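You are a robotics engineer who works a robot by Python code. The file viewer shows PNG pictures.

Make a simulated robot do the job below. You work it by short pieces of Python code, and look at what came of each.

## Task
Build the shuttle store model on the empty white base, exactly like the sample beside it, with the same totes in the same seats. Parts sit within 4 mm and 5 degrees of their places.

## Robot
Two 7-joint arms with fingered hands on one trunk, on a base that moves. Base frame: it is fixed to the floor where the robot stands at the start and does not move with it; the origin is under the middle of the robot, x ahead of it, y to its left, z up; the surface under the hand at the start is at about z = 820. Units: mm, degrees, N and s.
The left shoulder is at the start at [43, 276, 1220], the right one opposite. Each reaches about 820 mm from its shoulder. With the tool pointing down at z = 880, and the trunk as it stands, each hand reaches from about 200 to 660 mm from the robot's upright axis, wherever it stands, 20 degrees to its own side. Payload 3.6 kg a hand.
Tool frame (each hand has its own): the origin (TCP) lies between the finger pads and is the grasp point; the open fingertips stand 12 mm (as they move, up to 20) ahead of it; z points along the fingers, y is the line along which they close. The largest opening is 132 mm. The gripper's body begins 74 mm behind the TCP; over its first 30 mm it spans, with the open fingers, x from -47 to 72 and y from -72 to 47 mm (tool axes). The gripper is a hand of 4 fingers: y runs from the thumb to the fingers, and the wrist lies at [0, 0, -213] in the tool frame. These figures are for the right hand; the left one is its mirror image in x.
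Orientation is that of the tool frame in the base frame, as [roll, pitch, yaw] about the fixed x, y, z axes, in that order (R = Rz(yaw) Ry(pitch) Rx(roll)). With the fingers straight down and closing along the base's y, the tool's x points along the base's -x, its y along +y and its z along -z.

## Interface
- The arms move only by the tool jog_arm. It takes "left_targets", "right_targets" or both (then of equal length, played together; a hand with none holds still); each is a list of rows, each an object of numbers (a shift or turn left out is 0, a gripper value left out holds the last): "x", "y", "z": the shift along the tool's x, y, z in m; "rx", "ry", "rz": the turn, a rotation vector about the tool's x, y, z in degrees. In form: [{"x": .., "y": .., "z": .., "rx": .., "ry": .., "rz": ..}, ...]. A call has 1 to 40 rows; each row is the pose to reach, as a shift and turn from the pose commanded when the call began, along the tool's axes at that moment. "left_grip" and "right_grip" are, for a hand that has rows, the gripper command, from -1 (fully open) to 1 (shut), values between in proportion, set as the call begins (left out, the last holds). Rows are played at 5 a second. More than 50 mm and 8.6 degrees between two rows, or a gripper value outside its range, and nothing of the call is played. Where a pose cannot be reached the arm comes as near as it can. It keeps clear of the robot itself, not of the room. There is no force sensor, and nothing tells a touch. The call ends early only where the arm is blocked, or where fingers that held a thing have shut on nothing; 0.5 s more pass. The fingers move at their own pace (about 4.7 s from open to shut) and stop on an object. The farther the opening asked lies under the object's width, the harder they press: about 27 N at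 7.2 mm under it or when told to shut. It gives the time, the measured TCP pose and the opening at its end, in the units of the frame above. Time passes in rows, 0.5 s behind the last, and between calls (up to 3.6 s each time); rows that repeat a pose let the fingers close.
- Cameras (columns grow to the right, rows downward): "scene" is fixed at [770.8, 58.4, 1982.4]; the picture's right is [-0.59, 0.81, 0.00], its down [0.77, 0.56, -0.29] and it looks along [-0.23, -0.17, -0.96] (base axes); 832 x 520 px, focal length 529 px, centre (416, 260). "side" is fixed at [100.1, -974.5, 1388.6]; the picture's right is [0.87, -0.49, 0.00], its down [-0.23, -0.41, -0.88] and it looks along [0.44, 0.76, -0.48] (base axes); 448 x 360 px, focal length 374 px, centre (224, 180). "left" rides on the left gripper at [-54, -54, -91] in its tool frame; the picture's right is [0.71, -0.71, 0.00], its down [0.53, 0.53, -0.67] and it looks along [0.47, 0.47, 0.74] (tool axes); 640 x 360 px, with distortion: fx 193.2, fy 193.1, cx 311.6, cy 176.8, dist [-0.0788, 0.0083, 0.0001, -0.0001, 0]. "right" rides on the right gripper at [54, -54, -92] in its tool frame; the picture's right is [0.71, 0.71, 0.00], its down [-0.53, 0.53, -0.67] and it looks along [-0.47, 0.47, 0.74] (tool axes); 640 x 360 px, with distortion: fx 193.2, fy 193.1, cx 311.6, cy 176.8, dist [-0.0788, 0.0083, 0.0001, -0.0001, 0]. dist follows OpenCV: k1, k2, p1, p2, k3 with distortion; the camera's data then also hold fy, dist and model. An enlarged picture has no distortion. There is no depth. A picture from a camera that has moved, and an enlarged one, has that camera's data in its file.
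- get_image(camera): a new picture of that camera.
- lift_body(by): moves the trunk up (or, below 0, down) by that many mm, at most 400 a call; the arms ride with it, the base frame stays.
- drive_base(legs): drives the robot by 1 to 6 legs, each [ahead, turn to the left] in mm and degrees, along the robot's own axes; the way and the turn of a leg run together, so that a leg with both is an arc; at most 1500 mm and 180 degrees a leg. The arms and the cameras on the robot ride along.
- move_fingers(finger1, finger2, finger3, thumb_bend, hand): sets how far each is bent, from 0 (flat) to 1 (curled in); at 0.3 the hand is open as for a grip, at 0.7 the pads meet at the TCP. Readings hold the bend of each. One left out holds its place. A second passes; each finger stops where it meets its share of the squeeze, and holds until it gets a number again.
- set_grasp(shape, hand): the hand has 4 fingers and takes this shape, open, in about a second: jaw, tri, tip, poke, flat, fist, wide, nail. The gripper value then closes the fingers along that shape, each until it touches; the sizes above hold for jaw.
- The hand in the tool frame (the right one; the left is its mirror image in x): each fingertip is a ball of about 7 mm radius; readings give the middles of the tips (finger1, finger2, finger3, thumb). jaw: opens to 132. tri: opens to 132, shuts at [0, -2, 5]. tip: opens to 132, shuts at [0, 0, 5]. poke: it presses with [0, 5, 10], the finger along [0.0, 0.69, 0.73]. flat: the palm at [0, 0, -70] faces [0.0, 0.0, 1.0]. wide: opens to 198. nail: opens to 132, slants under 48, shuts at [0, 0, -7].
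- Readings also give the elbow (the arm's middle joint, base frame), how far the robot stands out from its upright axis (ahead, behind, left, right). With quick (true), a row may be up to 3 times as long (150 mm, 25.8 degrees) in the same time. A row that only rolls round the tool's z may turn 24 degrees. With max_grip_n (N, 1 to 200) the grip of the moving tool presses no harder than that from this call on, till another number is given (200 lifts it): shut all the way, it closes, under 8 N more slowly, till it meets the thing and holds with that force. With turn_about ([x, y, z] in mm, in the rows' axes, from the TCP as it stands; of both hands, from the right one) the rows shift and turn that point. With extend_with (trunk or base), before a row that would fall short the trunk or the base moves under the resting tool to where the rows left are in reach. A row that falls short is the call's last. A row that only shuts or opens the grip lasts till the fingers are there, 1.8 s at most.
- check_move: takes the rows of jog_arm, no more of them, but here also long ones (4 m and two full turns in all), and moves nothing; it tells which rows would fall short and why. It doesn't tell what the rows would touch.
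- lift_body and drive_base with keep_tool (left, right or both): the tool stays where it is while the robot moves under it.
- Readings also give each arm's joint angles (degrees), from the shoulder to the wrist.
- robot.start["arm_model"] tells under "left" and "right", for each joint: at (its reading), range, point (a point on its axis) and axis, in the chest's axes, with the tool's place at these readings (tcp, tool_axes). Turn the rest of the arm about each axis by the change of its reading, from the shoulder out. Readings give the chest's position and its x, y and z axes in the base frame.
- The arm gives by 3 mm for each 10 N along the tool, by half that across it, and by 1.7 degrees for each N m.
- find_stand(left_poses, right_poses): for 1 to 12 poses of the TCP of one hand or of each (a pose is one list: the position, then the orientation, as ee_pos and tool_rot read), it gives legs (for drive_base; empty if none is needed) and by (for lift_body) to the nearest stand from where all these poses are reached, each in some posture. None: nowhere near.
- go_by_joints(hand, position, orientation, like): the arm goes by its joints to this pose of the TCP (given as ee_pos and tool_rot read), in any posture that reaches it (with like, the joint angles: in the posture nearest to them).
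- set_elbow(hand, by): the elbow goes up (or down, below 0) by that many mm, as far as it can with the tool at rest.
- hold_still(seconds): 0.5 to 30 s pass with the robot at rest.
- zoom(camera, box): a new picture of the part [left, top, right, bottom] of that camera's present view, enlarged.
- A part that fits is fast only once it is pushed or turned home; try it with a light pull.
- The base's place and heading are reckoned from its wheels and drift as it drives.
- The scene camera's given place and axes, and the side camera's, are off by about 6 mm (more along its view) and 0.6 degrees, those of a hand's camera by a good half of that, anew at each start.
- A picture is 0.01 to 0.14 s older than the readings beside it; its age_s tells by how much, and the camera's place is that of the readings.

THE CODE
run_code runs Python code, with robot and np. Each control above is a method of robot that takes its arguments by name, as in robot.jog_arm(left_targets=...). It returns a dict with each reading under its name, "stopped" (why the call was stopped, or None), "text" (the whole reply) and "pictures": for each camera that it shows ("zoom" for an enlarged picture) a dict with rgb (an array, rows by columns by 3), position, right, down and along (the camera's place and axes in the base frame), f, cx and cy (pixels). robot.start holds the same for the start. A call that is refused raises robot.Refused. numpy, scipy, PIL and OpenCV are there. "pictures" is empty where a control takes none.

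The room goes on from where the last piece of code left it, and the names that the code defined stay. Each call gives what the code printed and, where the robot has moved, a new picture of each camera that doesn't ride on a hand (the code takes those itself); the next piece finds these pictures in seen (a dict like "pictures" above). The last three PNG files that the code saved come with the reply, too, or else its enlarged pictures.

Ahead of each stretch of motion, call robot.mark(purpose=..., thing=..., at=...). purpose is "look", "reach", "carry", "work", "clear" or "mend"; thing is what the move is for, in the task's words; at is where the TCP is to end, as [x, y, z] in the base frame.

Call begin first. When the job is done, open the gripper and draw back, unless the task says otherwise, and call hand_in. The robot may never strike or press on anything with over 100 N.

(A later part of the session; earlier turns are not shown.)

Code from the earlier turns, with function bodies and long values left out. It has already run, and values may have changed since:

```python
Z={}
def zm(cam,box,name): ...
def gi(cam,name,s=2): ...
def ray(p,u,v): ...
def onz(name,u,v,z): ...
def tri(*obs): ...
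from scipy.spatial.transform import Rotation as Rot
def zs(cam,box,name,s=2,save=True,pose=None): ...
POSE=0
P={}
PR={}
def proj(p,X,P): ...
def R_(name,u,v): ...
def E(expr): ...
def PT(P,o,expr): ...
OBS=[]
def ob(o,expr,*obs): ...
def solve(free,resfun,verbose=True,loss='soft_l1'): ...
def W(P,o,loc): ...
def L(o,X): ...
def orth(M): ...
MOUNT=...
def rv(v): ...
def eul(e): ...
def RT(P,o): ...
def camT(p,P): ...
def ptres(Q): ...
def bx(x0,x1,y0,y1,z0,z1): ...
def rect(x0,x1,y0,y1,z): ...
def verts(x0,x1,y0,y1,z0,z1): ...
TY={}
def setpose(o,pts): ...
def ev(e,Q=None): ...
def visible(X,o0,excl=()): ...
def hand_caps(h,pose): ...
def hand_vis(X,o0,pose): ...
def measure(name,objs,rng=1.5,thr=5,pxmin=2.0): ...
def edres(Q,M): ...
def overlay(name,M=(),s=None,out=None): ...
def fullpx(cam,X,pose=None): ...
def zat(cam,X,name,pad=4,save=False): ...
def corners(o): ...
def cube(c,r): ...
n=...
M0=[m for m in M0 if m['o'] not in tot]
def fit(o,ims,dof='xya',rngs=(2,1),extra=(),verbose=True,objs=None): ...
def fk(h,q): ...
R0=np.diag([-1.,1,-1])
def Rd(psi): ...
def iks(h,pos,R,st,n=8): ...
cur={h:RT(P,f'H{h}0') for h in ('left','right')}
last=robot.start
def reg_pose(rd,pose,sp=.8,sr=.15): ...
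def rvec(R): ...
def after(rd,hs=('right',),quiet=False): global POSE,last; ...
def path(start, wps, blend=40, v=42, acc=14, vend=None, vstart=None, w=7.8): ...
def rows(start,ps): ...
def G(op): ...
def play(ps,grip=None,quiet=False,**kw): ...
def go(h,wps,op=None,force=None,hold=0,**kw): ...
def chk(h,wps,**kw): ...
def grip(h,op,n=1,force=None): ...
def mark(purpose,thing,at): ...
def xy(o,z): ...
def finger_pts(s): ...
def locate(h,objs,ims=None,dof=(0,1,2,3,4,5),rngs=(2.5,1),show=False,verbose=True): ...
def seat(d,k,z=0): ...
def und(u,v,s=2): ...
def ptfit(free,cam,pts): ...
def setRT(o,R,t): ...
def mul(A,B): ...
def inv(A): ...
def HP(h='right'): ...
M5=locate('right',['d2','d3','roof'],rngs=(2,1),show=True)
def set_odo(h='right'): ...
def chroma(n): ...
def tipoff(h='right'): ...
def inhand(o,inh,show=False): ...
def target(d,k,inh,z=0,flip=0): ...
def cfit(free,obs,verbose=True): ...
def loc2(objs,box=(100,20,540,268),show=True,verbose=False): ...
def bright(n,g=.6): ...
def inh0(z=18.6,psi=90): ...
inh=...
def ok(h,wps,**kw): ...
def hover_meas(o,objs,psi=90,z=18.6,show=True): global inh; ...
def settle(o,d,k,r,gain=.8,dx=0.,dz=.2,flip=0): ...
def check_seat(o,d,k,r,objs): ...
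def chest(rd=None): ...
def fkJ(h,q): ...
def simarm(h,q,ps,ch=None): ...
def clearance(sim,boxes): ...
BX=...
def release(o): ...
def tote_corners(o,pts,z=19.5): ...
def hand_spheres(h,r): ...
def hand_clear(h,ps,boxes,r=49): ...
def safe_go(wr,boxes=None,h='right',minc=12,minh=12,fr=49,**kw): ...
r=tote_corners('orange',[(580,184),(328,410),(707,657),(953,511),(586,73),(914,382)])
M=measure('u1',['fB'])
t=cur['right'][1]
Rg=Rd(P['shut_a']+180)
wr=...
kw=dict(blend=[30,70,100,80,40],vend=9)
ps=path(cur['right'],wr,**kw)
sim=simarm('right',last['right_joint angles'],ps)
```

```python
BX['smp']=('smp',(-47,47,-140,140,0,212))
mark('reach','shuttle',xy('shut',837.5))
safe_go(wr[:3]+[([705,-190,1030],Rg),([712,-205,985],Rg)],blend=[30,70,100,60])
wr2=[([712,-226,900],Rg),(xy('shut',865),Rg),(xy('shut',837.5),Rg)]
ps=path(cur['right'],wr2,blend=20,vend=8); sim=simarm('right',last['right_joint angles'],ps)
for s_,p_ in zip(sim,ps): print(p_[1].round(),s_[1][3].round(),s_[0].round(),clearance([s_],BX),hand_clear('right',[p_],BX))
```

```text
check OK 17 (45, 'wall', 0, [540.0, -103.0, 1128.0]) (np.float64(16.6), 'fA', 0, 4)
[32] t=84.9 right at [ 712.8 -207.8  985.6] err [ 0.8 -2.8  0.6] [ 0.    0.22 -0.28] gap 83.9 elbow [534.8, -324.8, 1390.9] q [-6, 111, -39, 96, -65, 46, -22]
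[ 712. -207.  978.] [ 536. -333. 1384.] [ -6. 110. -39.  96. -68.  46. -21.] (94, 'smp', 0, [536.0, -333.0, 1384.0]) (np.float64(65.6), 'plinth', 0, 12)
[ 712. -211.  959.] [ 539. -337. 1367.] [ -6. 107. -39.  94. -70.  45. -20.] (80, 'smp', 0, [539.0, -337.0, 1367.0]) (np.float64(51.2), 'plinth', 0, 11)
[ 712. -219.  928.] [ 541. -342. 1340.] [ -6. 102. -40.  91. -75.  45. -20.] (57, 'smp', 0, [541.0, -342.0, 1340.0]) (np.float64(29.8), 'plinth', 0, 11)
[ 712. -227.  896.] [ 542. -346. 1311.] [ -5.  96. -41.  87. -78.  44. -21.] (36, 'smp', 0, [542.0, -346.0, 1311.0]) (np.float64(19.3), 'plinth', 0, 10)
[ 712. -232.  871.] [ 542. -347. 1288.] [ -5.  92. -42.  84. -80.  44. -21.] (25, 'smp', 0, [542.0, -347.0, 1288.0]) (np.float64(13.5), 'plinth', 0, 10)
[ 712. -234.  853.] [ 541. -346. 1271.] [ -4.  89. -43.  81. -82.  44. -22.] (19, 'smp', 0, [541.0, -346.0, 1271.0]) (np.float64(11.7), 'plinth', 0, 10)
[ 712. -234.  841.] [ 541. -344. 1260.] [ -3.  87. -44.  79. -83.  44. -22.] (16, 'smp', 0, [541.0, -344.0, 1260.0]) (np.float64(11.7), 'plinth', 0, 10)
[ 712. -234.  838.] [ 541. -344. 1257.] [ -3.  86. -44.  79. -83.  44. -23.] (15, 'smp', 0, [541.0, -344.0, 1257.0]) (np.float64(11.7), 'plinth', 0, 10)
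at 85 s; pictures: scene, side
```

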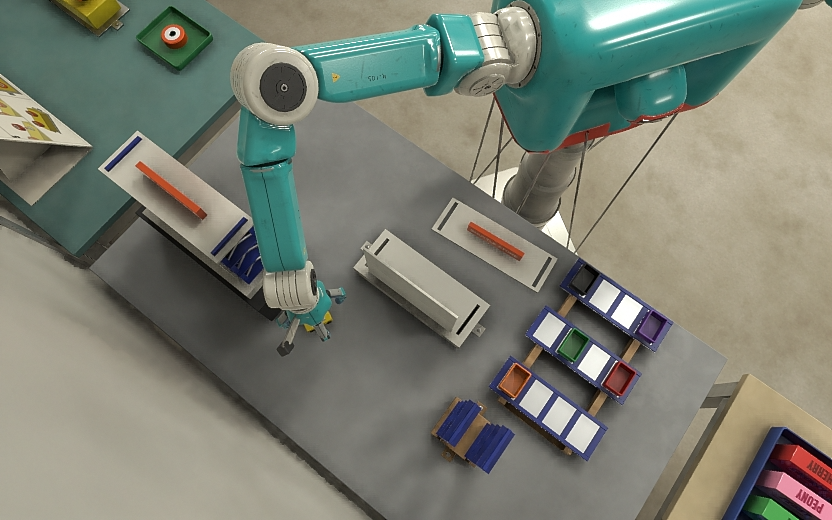

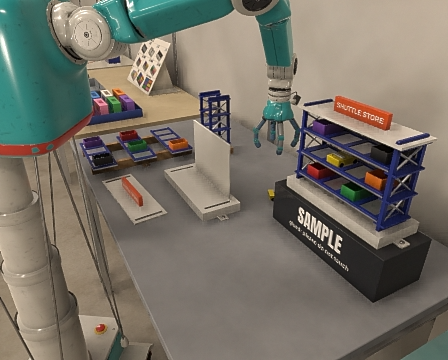

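```python
cur['right']=(cur['right'][0],cur['right'][1]+[0,-.7,0])
safe_go(wr2,blend=20,vend=8,minh=10)
gi('right','p1',1)
grip('right',26,n=2,force=10)
gi('right','p2',2)
T=target('d3',.5,inh0(18,180),11)
wr=[(xy('shut',875),Rg),([712,-220,930],Rg),([700,-170,1045],Rg),([585,-10,1062],Rd(165)),([555,150,1040],Rd(175)),(T[1]+[0,0,60],T[0]),(T[1],T[0])]
kw=dict(blend=[20,30,80,100,80,50],vend=8)
ps=path(cur['right'],wr,**kw); sim=simarm('right',last['right_joint angles'],ps)
print(ok('right',wr,**kw),clearance(sim,BX),hand_clear('right',ps,{k:BX[k] for k in ('wall','smp')}),hand_clear('right',ps,{k:BX[k] for k in ('fA','fB')}),Rot.from_matrix(T[0]@R0).as_euler('xyz',degrees=True))
```

```text
check OK 8 (15, 'smp', 7, [541.0, -344.0, 1257.0]) (np.float64(11.7), 'plinth', 5, 10)
[33] t=86.8 right at [ 711.3 -236.2  835.8] err [-0.5 -2.2 -1.7] [ 0.    0.22 -0.28] gap 83.9 elbow [541.8, -337.3, 1258.7] q [-3, 86, -44, 78, -83, 44, -23]
[34] t=88.4 right at [ 711.3 -236.1  836.1] err [-0.5 -2.1 -1.4] [-0.04  0.13 -0.28] gap 42.9 elbow [541.8, -337.3, 1258.7] q [-3, 87, -44, 79, -83, 44, -23]
   tips [[33.9, -0.3, 5.6], [-0.1, 24.4, 4.0], [-34.3, 0.3, 5.1], [0.5, -25.3, 4.8]] [0.54, 0.6, 0.53, 0.59]
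OK 23 (17, 'smp', 0, [541.0, -345.0, 1265.0]) (np.float64(30.0), 'wall', 12, 12) (np.float64(41.4), 'fB', 16, 6) [  0.     0.   178.57]
at 88 s; pictures: scene, side, p1.png, p2.png
```

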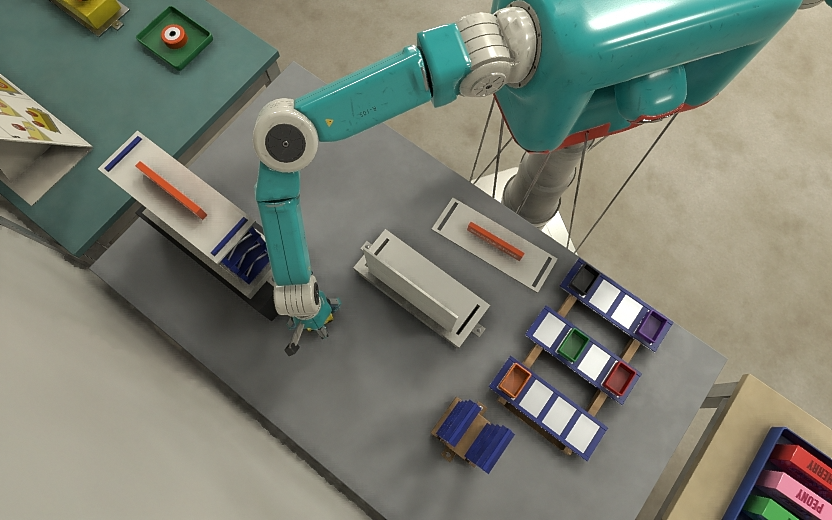

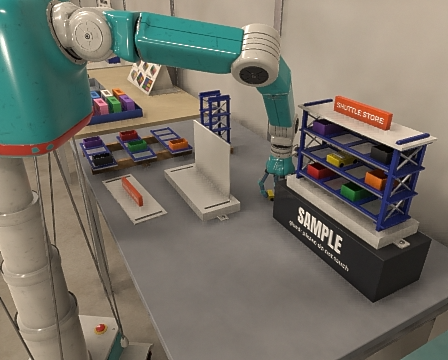

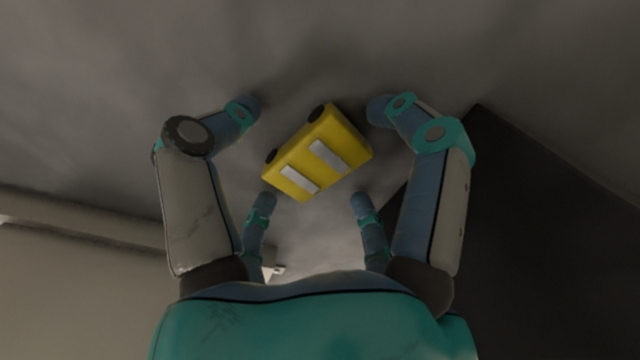

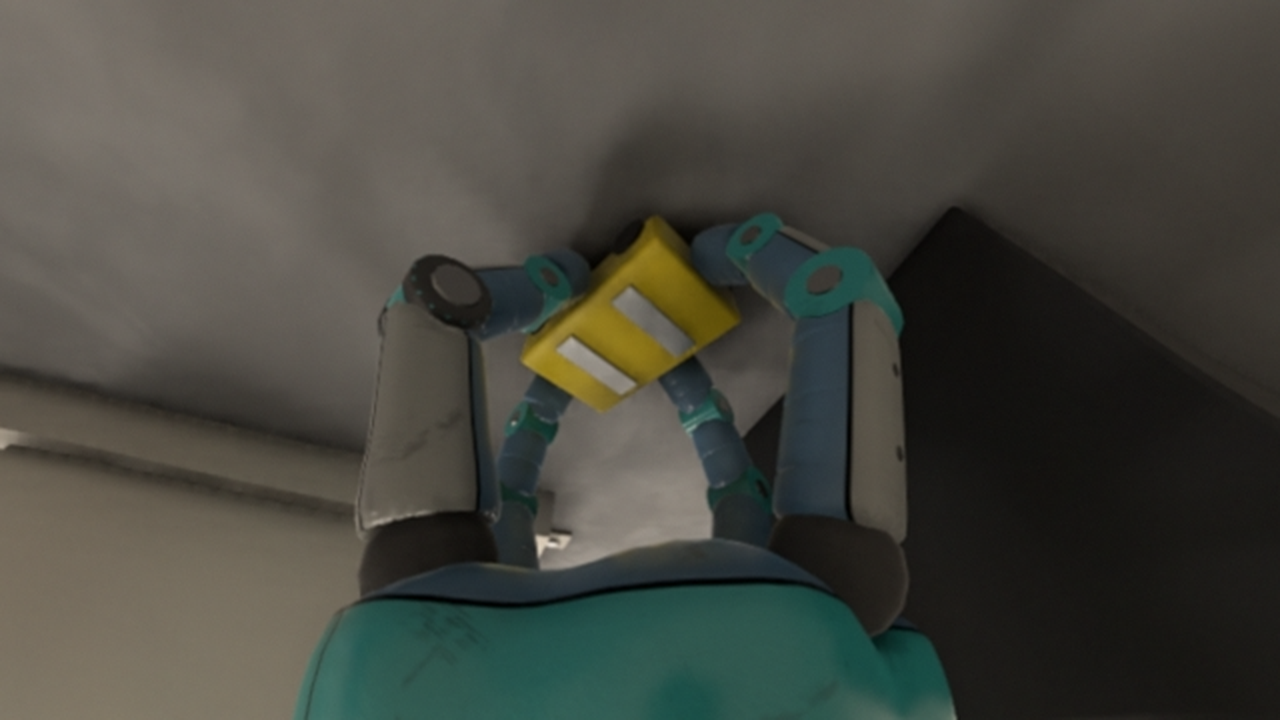

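```python
mark('carry','shuttle',T[1]-[0,0,13])
safe_go(wr,**kw)
inh=inh0(16,180); setRT('shut',*mul(HP(),inh))
loc2(['d2','d3'],box=(60,0,580,290))
setRT('shut',*mul(HP(),inh))
TY['shut']['e']=TY['shut']['e'][4:]
n=f'shut_in{POSE}'; zat('right',corners('shut'),n,pad=10)
for d,sg in zip('xyzrpa',(1,1,.7,1.5,1.5,2)): PR[f'shut_{d}']=(P[f'shut_{d}'],sg)
M=fit('shut',[n],dof='xyzrpa',rngs=(3,2,1,.8)); overlay(n,M)
for d in 'xyzrpa': PR.pop(f'shut_{d}')
r=mul(inv(HP()),RT(P,'shut')); print('  in hand',r[1].round(2),rvec(r[0]@inh[0].T).round(2),'tips',tipoff())
print(L('d3',RT(P,'shut')[1])-[0,.5*P['stP'],34])
```

```text
check OK 23 (17, 'smp', 0, [541.0, -345.0, 1265.0]) (np.float64(11.7), 'plinth', 0, 10)
Traceback (most recent call last):
  File "code50", line 3, in <module>
    safe_go(wr,**kw)
    ~~~~~~~^^^^^^^^^
  File "code44", line 21, in safe_go
    if not s.startswith('OK') or c[0]<minc or c2[0]<minh: raise RuntimeError('not played')
                                                          ^^^^^^^^^^^^^^^^^^^^^^^^^^^^^^^^
RuntimeError: not played
at 88 s; pictures: scene, side
```

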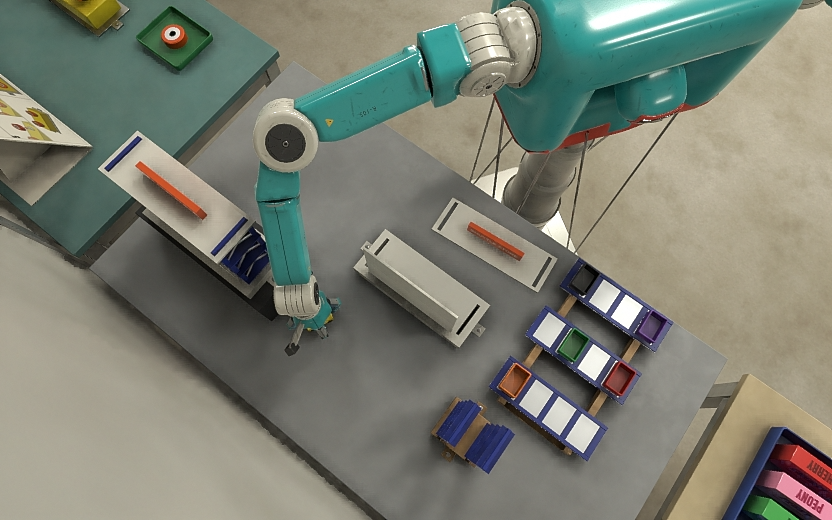

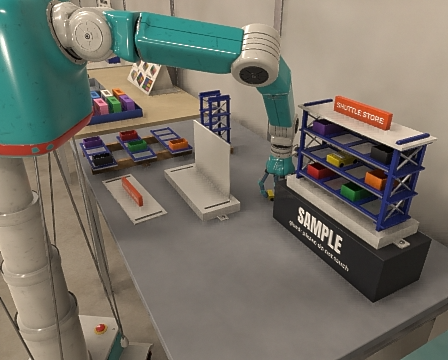

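```python
safe_go(wr,minh=10,**kw)
inh=inh0(16,180); setRT('shut',*mul(HP(),inh))
loc2(['d2','d3'],box=(60,0,580,290))
setRT('shut',*mul(HP(),inh))
TY['shut']['e']=TY['shut']['e'][4:]
n=f'shut_in{POSE}'; zat('right',corners('shut'),n,pad=10)
for d,sg in zip('xyzrpa',(1,1,.7,1.5,1.5,2)): PR[f'shut_{d}']=(P[f'shut_{d}'],sg)
M=fit('shut',[n],dof='xyzrpa',rngs=(3,2,1,.8)); overlay(n,M)
for d in 'xyzrpa': PR.pop(f'shut_{d}')
r=mul(inv(HP()),RT(P,'shut')); print('  in hand',r[1].round(2),rvec(r[0]@inh[0].T).round(2),'tips',tipoff())
print(L('d3',RT(P,'shut')[1])-[0,.5*P['stP'],34])
```

```text
check OK 23 (17, 'smp', 0, [541.0, -345.0, 1265.0]) (np.float64(11.7), 'plinth', 0, 10)
[35] t=93.4 right at [580.9 294.7 883.1] err [ 0.6 -0.9 -0.1] [-0.09  0.2  -0.18] gap 43.1 elbow [494.0, 31.8, 1168.5] q [58, 26, -54, 44, -117, 78, -10]
  true [579.43 296.06 882.78] vs cmd [-0.89  0.41 -0.4 ] [-0.12  0.01 -0.33]
shut_x=581.23(0.31) shut_y=295.33(0.32) shut_z=868.35(0.33) shut_r=-4.78(0.46) shut_p=-2.62(0.39) shut_a=0.09(0.29)
  n 8 rms 1.46 med 1.31
  in hand [ 1.83  0.65 14.43] [-4.62  2.7  -1.74] tips [-0.2   0.25]
[ 1.13 -0.75 14.13]
at 93 s; pictures: scene, side, q35_o.png, shut_in35_o.png
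```

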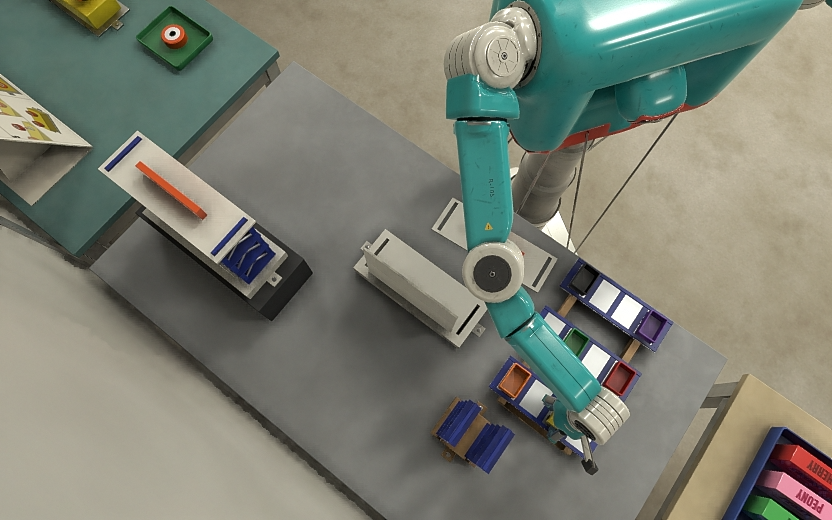

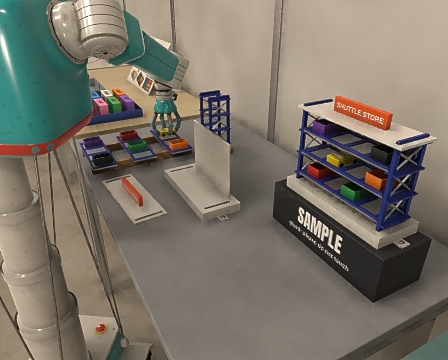

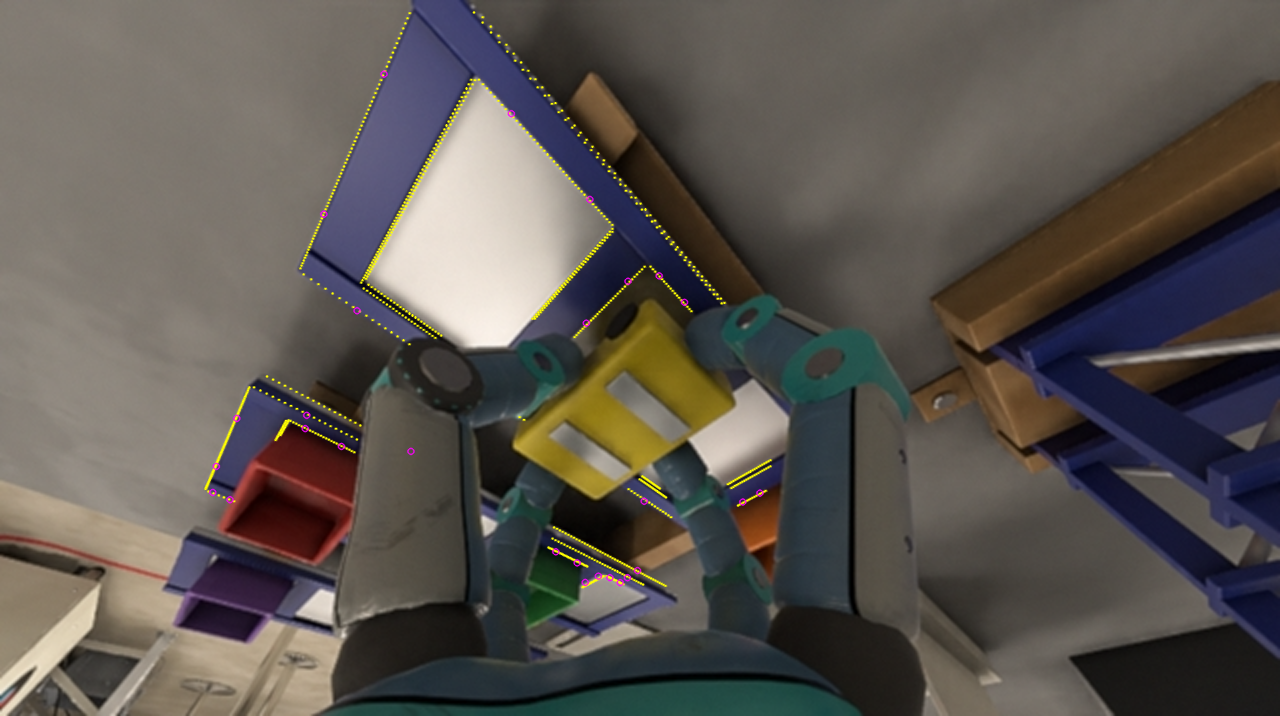

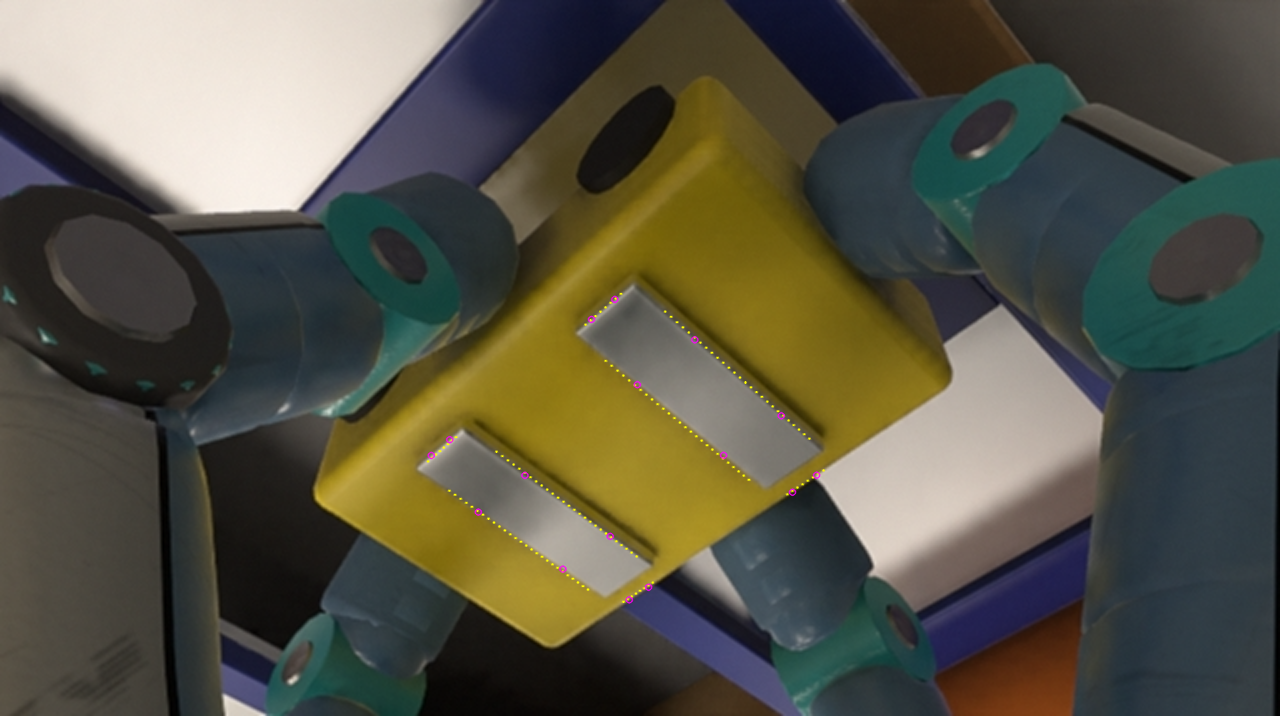

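```python
o='shut'; setRT(o,*mul(HP(),inh))
for d,sg in zip('xyzrpa',(.7,.7,1,1.5,1.5,2)): PR[f'{o}_{d}']=(P[f'{o}_{d}'],sg)
cfit([f'{o}_{d}' for d in 'xyzrpa'],[(o,e+',shH',n,*p) for e,p in [('15.9,13.9',(634,282)),('8.1,13.9',(577,333)),('15.9,-13.9',(822,450)),('8.1,-13.9',(765,488)),('-8.1,13.9',(465,428)),('-15.9,13.9',(417,469)),('-8.1,-13.9',(651,566)),('-15.9,-13.9',(604,597))]])
for d in 'xyzrpa': PR.pop(f'{o}_{d}')
r=mul(inv(HP()),RT(P,'shut')); print('  in hand',r[1].round(2),rvec(r[0]@inh[0].T).round(2),'tips',tipoff())
assert abs(P['shut_a']-P['d3_a'])<3 and np.linalg.norm(r[1][:2]-tipoff())<1.5 and 14<r[1][2]<19
settle('shut','d3',.5,r,gain=.7,dz=0.2)
check_seat('shut','d3',.5,r,['d2','d3'])
```

```text
shut_x=578.85(0.39) shut_y=296.16(0.39) shut_z=865.61(0.45) shut_r=-0.63(0.66) shut_p=0.22(0.69) shut_a=-2.00(0.43)
[ 0.7  0.4 -0.7  0.1  1.  -0.1 -0.   0.8 -0.6 -0.2 -0.9 -0.2  1.1 -0.7  0.1  0.3]
  in hand [-0.58 -0.11 17.17] [-0.51 -0.22  0.23] tips [-0.2   0.25]
  move [  0.89  -0.03 -11.23] 0.5614236193925468
[36] t=94.3 right at [583.4 295.2 873. ] err [ 2.2 -0.4  1.1] [-0.1   0.1  -0.24] gap 42.9 elbow [491.9, 33.5, 1164.7] q [58, 24, -54, 41, -117, 77, -12]
  true [581.2  295.41 872.41] vs cmd [-0.01 -0.22  0.45] [-0.1  -0.15 -0.49]
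  off seat [ 0.55 -0.59  1.01] -0.1571873755125608
at 94 s; pictures: scene, side, q3.png
```

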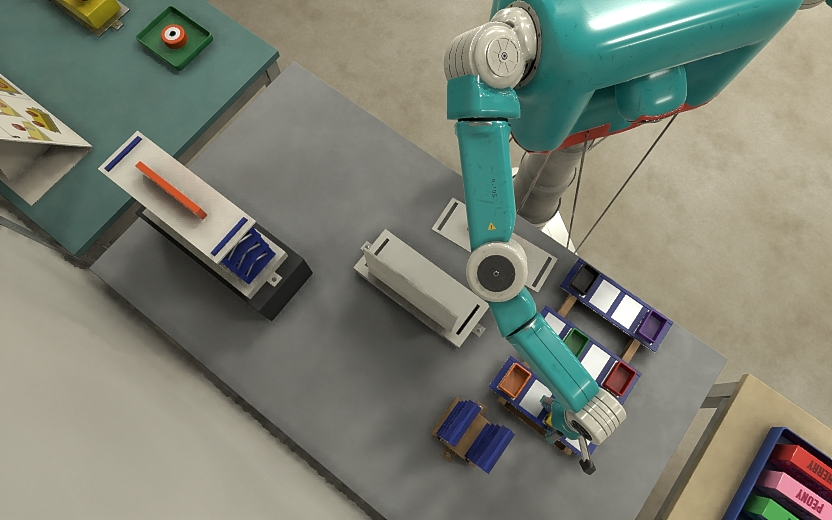

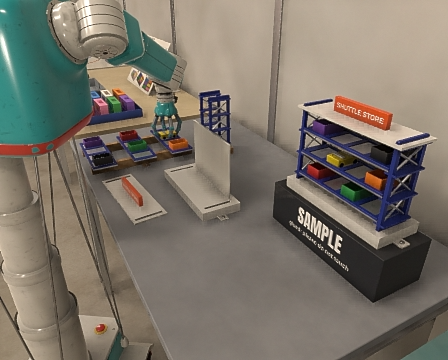

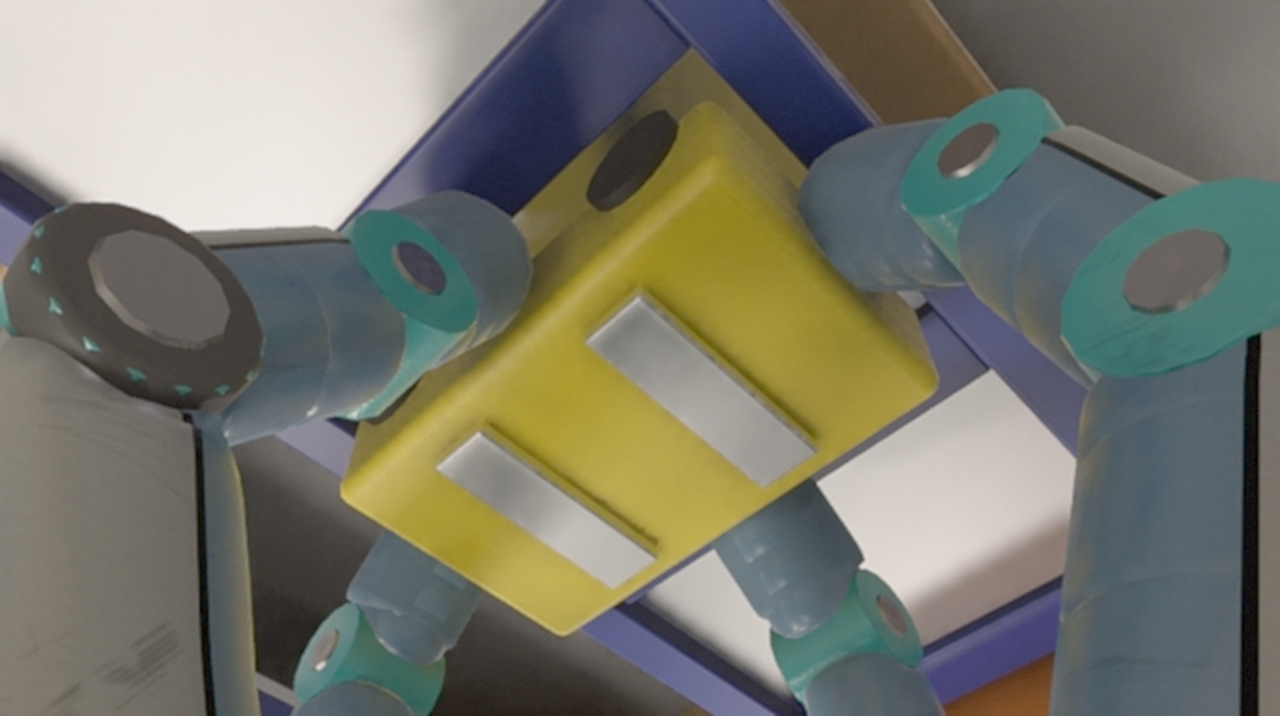

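```python
def fingers(f1,f2,f3,th,h='right'):
    rd=robot.move_fingers(finger1=f1,finger2=f2,finger3=f3,thumb_bend=th,hand=h); after(rd,(h,)); print('   tips',rd[h+'_fingertips'],rd[h+'_bend']); return rd
def lift(by):
    z0=last['chest position'][2]; rd=robot.lift_body(by=by)
    for h in cur: cur[h]=(cur[h][0],cur[h][1]+[0,0,by])
    after(rd); print('   chest',z0,rd['chest position'],rd['trunk travel left (down, up)'])
mark('clear','shuttle',cur['right'][1]+[0,0,95])
fingers(.40,.54,.40,.54)
lift(95)
setRT('shut',RT(P,'d3')[0],seat('d3',.5))
inF=(Rd(180).T,np.array([0,0,P['l4']+6.5+5]))   # frame in hand
TA=mul(RT(P,'fA'),inv(inF)); print(TA[1])
mark('reach','end frame',TA[1])
up=RT(P,'fA')[0][:,2]
safe_go([([595,265,1075],None),(TA[1]+up*55+[-25,15,0],TA[0]),(TA[1]+up*25,TA[0])],blend=[60,25],vend=8,fr=57,minh=8)
zs('right',(120,0,520,225),f'q{POSE}',2,False)
gi('right','p1',2)
zat('scene',np.vstack([corners('d3'),corners('d1')]),'p2',save=True)
```

```text
[37] t=95.5 right at [582.3 293.7 871.8] err [ 1.1 -1.9 -0.1] [-0.2   0.2  -0.34] gap 46.1 elbow [489.8, 35.6, 1167.2] q [58, 24, -54, 40, -117, 76, -12]
   tips [[51.3, 0.4, 6.1], [-0.2, 32.7, 5.4], [-52.0, 0.0, 5.8], [0.1, -33.1, 4.5]] [0.43, 0.54, 0.42, 0.54]
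[38] t=97.2 right at [581.9 293.  966.5] err [ 0.7 -2.6 -0.4] [-0.2   0.2  -0.34] gap 49.9 elbow [498.7, 40.1, 1281.3] q [62, 27, -70, 40, -102, 71, -10]
   chest 1295.6 [35.8, -21.9, 1390.8] [-669.0, 7.0]
[ 715.78  131.88 1036.29]
  check OK 11 (144, 'fB', 0, [507.0, 32.0, 1285.0]) (np.float64(6.6), 'fB', 10, 20)
Traceback (most recent call last):
  File "code53", line 16, in <module>
    safe_go([([595,265,1075],None),(TA[1]+up*55+[-25,15,0],TA[0]),(TA[1]+up*25,TA[0])],blend=[60,25],vend=8,fr=57,minh=8)
    ~~~~~~~^^^^^^^^^^^^^^^^^^^^^^^^^^^^^^^^^^^^^^^^^^^^^^^^^^^^^^^^^^^^^^^^^^^^^^^^^^^^^^^^^^^^^^^^^^^^^^^^^^^^^^^^^^^^^^
  File "code44", line 21, in safe_go
    if not s.startswith('OK') or c[0]<minc or c2[0]<minh: raise RuntimeError('not played')
                                                          ^^^^^^^^^^^^^^^^^^^^^^^^^^^^^^^^
RuntimeError: not played
at 97 s; pictures: scene, side
```

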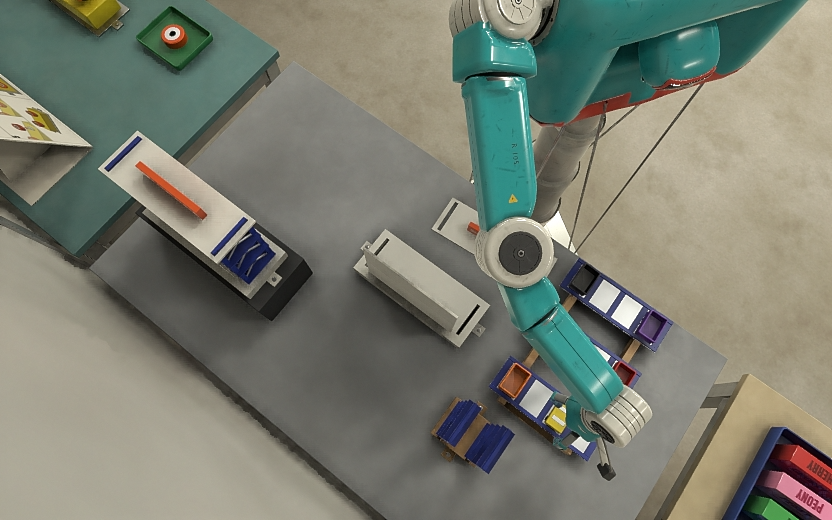

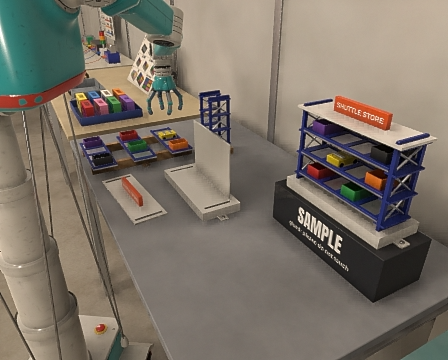

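```python
def hand_spheres(h,r):
    sx=1 if h=='right' else -1
    S=[([0,0,z],50) for z in (-115,-150,-185)]+[([0,0,-213],60),([57*sx,-57,-102],24)]
    rs=r if hasattr(r,'__len__') else [r]*4
    for e,r in zip(((sx,0),(0,1),(-sx,0),(0,-1)),rs):
        S+=[([e[0]*a,e[1]*a,b],rr) for (a,b),rr in zip(finger_pts((73-r)/66),(12,10,9,7))]
    return S
print(last['right_fingertips'])
safe_go([([595,265,1075],None),(TA[1]+up*55+[-25,15,0],TA[0]),(TA[1]+up*25,TA[0])],blend=[60,25],vend=8,fr=[57,34,57,34],minh=8)
gi('right','p1',2)
zat('scene',np.vstack([corners('d3'),corners('d1')]),'p2',save=True)
zat('side',cube(TA[1],[60,60,70]),'p3',save=True)
print(last['right_fingertips'])
```

```text
[[56.3, 0.5, 4.9], [-0.2, 32.7, 5.4], [-56.2, 0.0, 5.1], [0.1, -33.1, 4.5]]
  check OK 11 (144, 'fB', 0, [507.0, 32.0, 1285.0]) (np.float64(16.3), 'fA', 10, 8)
[39] t=99.7 right at [ 717.1  130.4 1060.9] err [ 1.3 -2.2 -0.4] [-0.09 -0.1  -0.19] gap 49.9 elbow [591.3, -105.4, 1346.1] q [58, 61, -66, 65, -95, 78, -19]
[[56.3, 0.5, 4.9], [-0.2, 32.7, 5.4], [-56.2, 0.0, 5.1], [0.1, -33.1, 4.5]]
at 100 s; pictures: scene, side, p1.png, p2.png, p3.png
```

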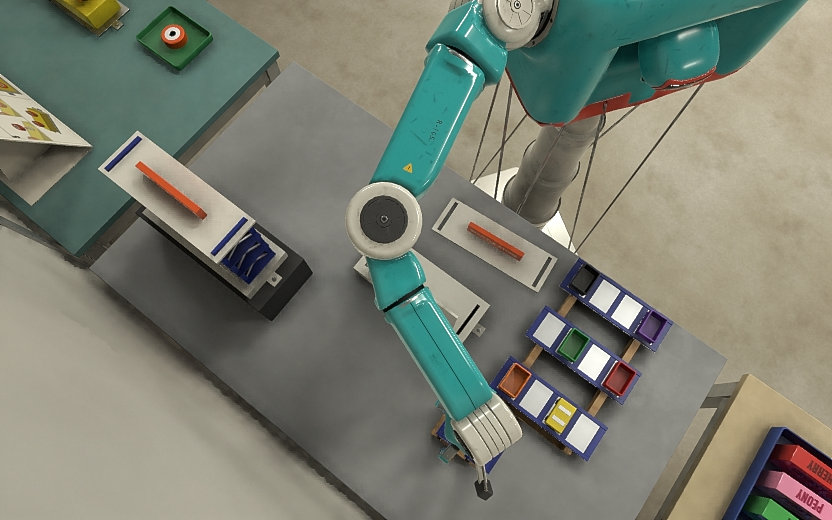

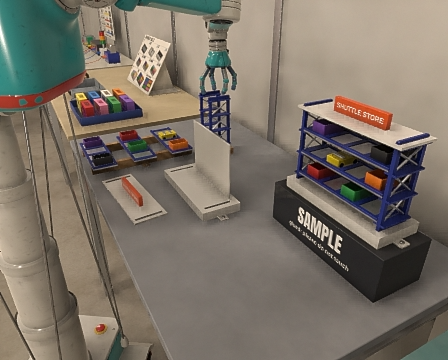

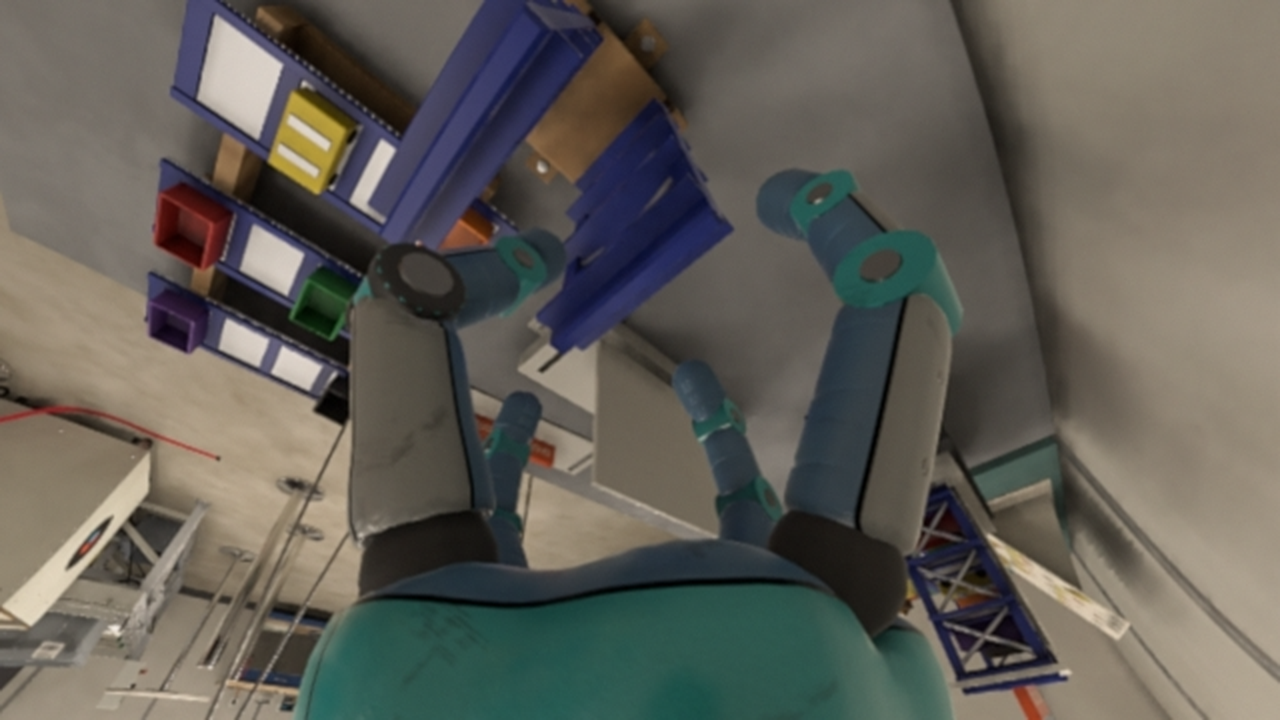

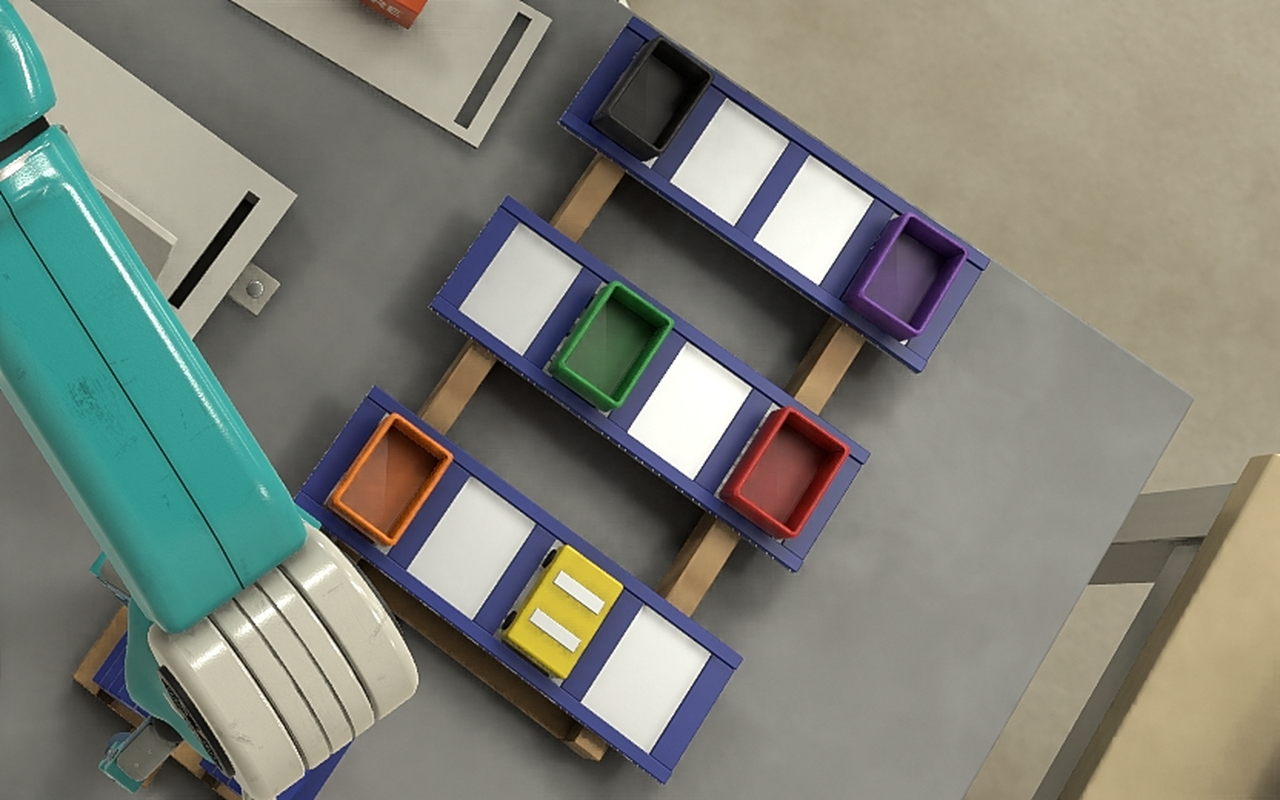

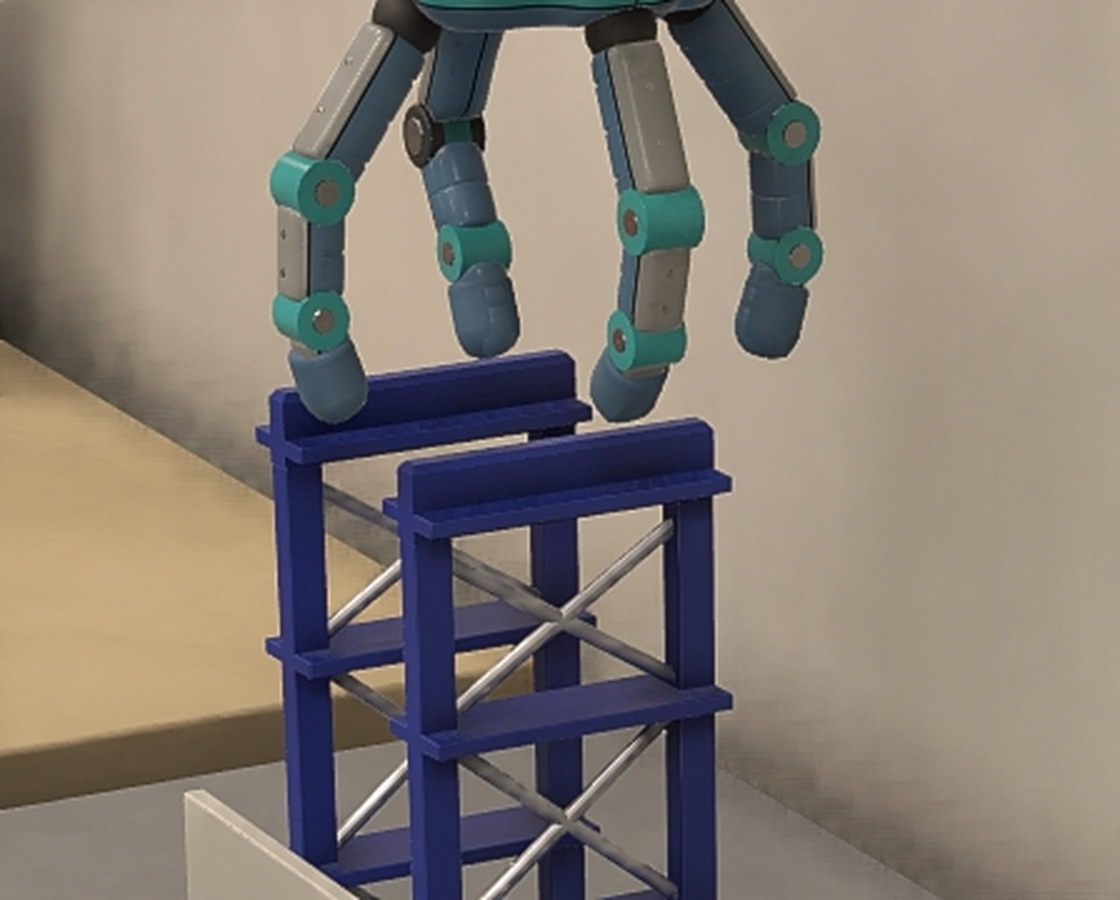

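```python
P.update(rightf=0.,leftf=0.,scenef=0.,sidef=0.); PR['rightf']=(0,1)
def camT(p,P):
    c=p['cam']
    if c in MOUNT:
        Rh,th=RT(P,f"H{c}{p['pose']}"); R=Rh@MOUNT[c][0]; o=th+Rh@MOUNT[c][1]
    else:
        R=np.stack([p['right'],p['down'],p['along']],1); o=np.array(p['position'])
    return o+R@np.array([P[c+'0'],P[c+'1'],P[c+'2']]), R@rv([P[c+'3'],P[c+'4'],P[c+'5']])*[1,1,1/(1+P[c+'f']/100)]
def R_(name,u,v):
    p=Z[name]; s=p.get('s',1); o,R=camT(p,P); d=np.linalg.inv(R.T)@np.array([(u/s-p['cx'])/p['f'],(v/s-p['cy'])/p['f'],1]); return o,d/np.linalg.norm(d)
TY['deck']['e']=[e for e in TY['deck']['e'] if 'dF' not in e[0]]
for i in range(3): PR[f'Hright{POSE}_{i}']=(0,1.5)
M39=locate('right',['d3','d2','base'],rngs=(4,3,1.5,1))
zat('right',corners('fA'),'fA39',pad=6); zat('side',corners('fA'),'fA39s',pad=3)
MG=list(M39)+list(M5)
for k,objs in {14:['d1','d2','roof'],19:['d2','d3'],24:['d2','d3'],30:['base','d3'],35:['d3']}.items(): MG+=measure(f'q{k}',objs,1)
MG=[m for m in MG if 'dF' not in m['a']]+[m for m in M0 if Z[m['im']]['cam']=='right' and m['o'] in('base','roof')]
OB_ALL=list(OBS); OBS[:]=[o for o in OB_ALL if o[0]=='Hright0']
r0=edres(P,MG); print(len(MG),np.median(abs(r0)))
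fr=[f'right{i}' for i in range(6)]+['rightf']+[f'Hright{k}_{i}' for k in (0,5,14,19,24,30,35,39) for i in range(6)]
Pold=dict(P)
solve(fr,lambda Q:np.concatenate([edres(Q,MG)*.6,ptres(Q)]))
r0=edres(P,MG); print(np.median(abs(r0)))
M=measure('fA39',['fA','fB'],1.5);overlay('fA39',M)
M=measure('fA39s',['fA','fB'],1.5);overlay('fA39s',M)
R,t=HP(); print(t,t-cur['right'][1],rvec(R@cur['right'][0].T))
```

```text
Hright39_0=-1.09(0.16) Hright39_1=1.92(0.20) Hright39_2=-0.30(0.17) Hright39_3=-0.03(0.03) Hright39_4=0.03(0.04) Hright39_5=-0.01(0.02)
  n 56 rms 1.37 med 0.87
  true [ 716.02  132.33 1060.63] vs cmd [ 0.23 -0.3  -0.66] [-0.11 -0.07 -0.2 ]
210 0.8020056412072909
right0=-1.26(0.13) right1=-0.11(0.13) right2=1.57(0.16) right3=-0.16(0.05) right4=-0.02(0.05) right5=-0.02(0.05) rightf=-0.04(0.09) Hright0_0=0.06(0.08) Hright0_1=0.38(0.09) Hright0_2=-0.56(0.10) Hright0_3=0.05(0.05) Hright0_4=0.11(0.05) Hright0_5=-0.05(0.04) Hright5_0=5.35(0.20) Hright5_1=-6.59(0.19) Hright5_2=1.07(0.15) Hright5_3=0.05(0.07) Hright5_4=0.17(0.08) Hright5_5=-0.49(0.05) Hright14_0=-1.77(0.19) Hright14_1=2.63(0.19) Hright14_2=0.31(0.27) Hright14_3=-0.14(0.10) Hright14_4=0.01(0.12) Hright14_5=0.09(0.08) Hright19_0=-0.93(0.17) Hright19_1=0.63(0.16) Hright19_2=-0.89(0.25) Hright19_3=0.19(0.13) Hright19_4=-0.16(0.12) Hright19_5=0.33(0.08) Hright24_0=-0.91(0.15) Hright24_1=2.29(0.15) Hright24_2=0.43(0.24) Hright24_3=0.13(0.10) Hright24_4=-0.09(0.12) Hright24_5=-0.03(0.07) Hright30_0=-0.09(0.35) Hright30_1=1.39(0.23) Hright30_2=0.22(0.33) Hright30_3=-0.04(0.12) Hright30_4=0.12(0.13) Hright30_5=-0.22(0.11) Hright35_0=-1.25(0.22) Hright35_1=1.15(0.17) Hright35_2=0.16(0.35) Hright35_3=0.02(0.13) Hright35_4=-0.08(0.15) Hright35_5=-0.05(0.12) Hright39_0=-1.07(0.27) Hright39_1=1.87(0.33) Hright39_2=-0.45(0.28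) Hright39_3=-0.05(0.07) Hright39_4=-0.03(0.07) Hright39_5=-0.02(0.05)
0.8386248018253353
[ 716.03  132.28 1060.47] [ 0.24 -0.35 -0.81] [-0.13 -0.12 -0.21]
at 100 s; pictures: fA39_o.png, fA39s_o.png
```

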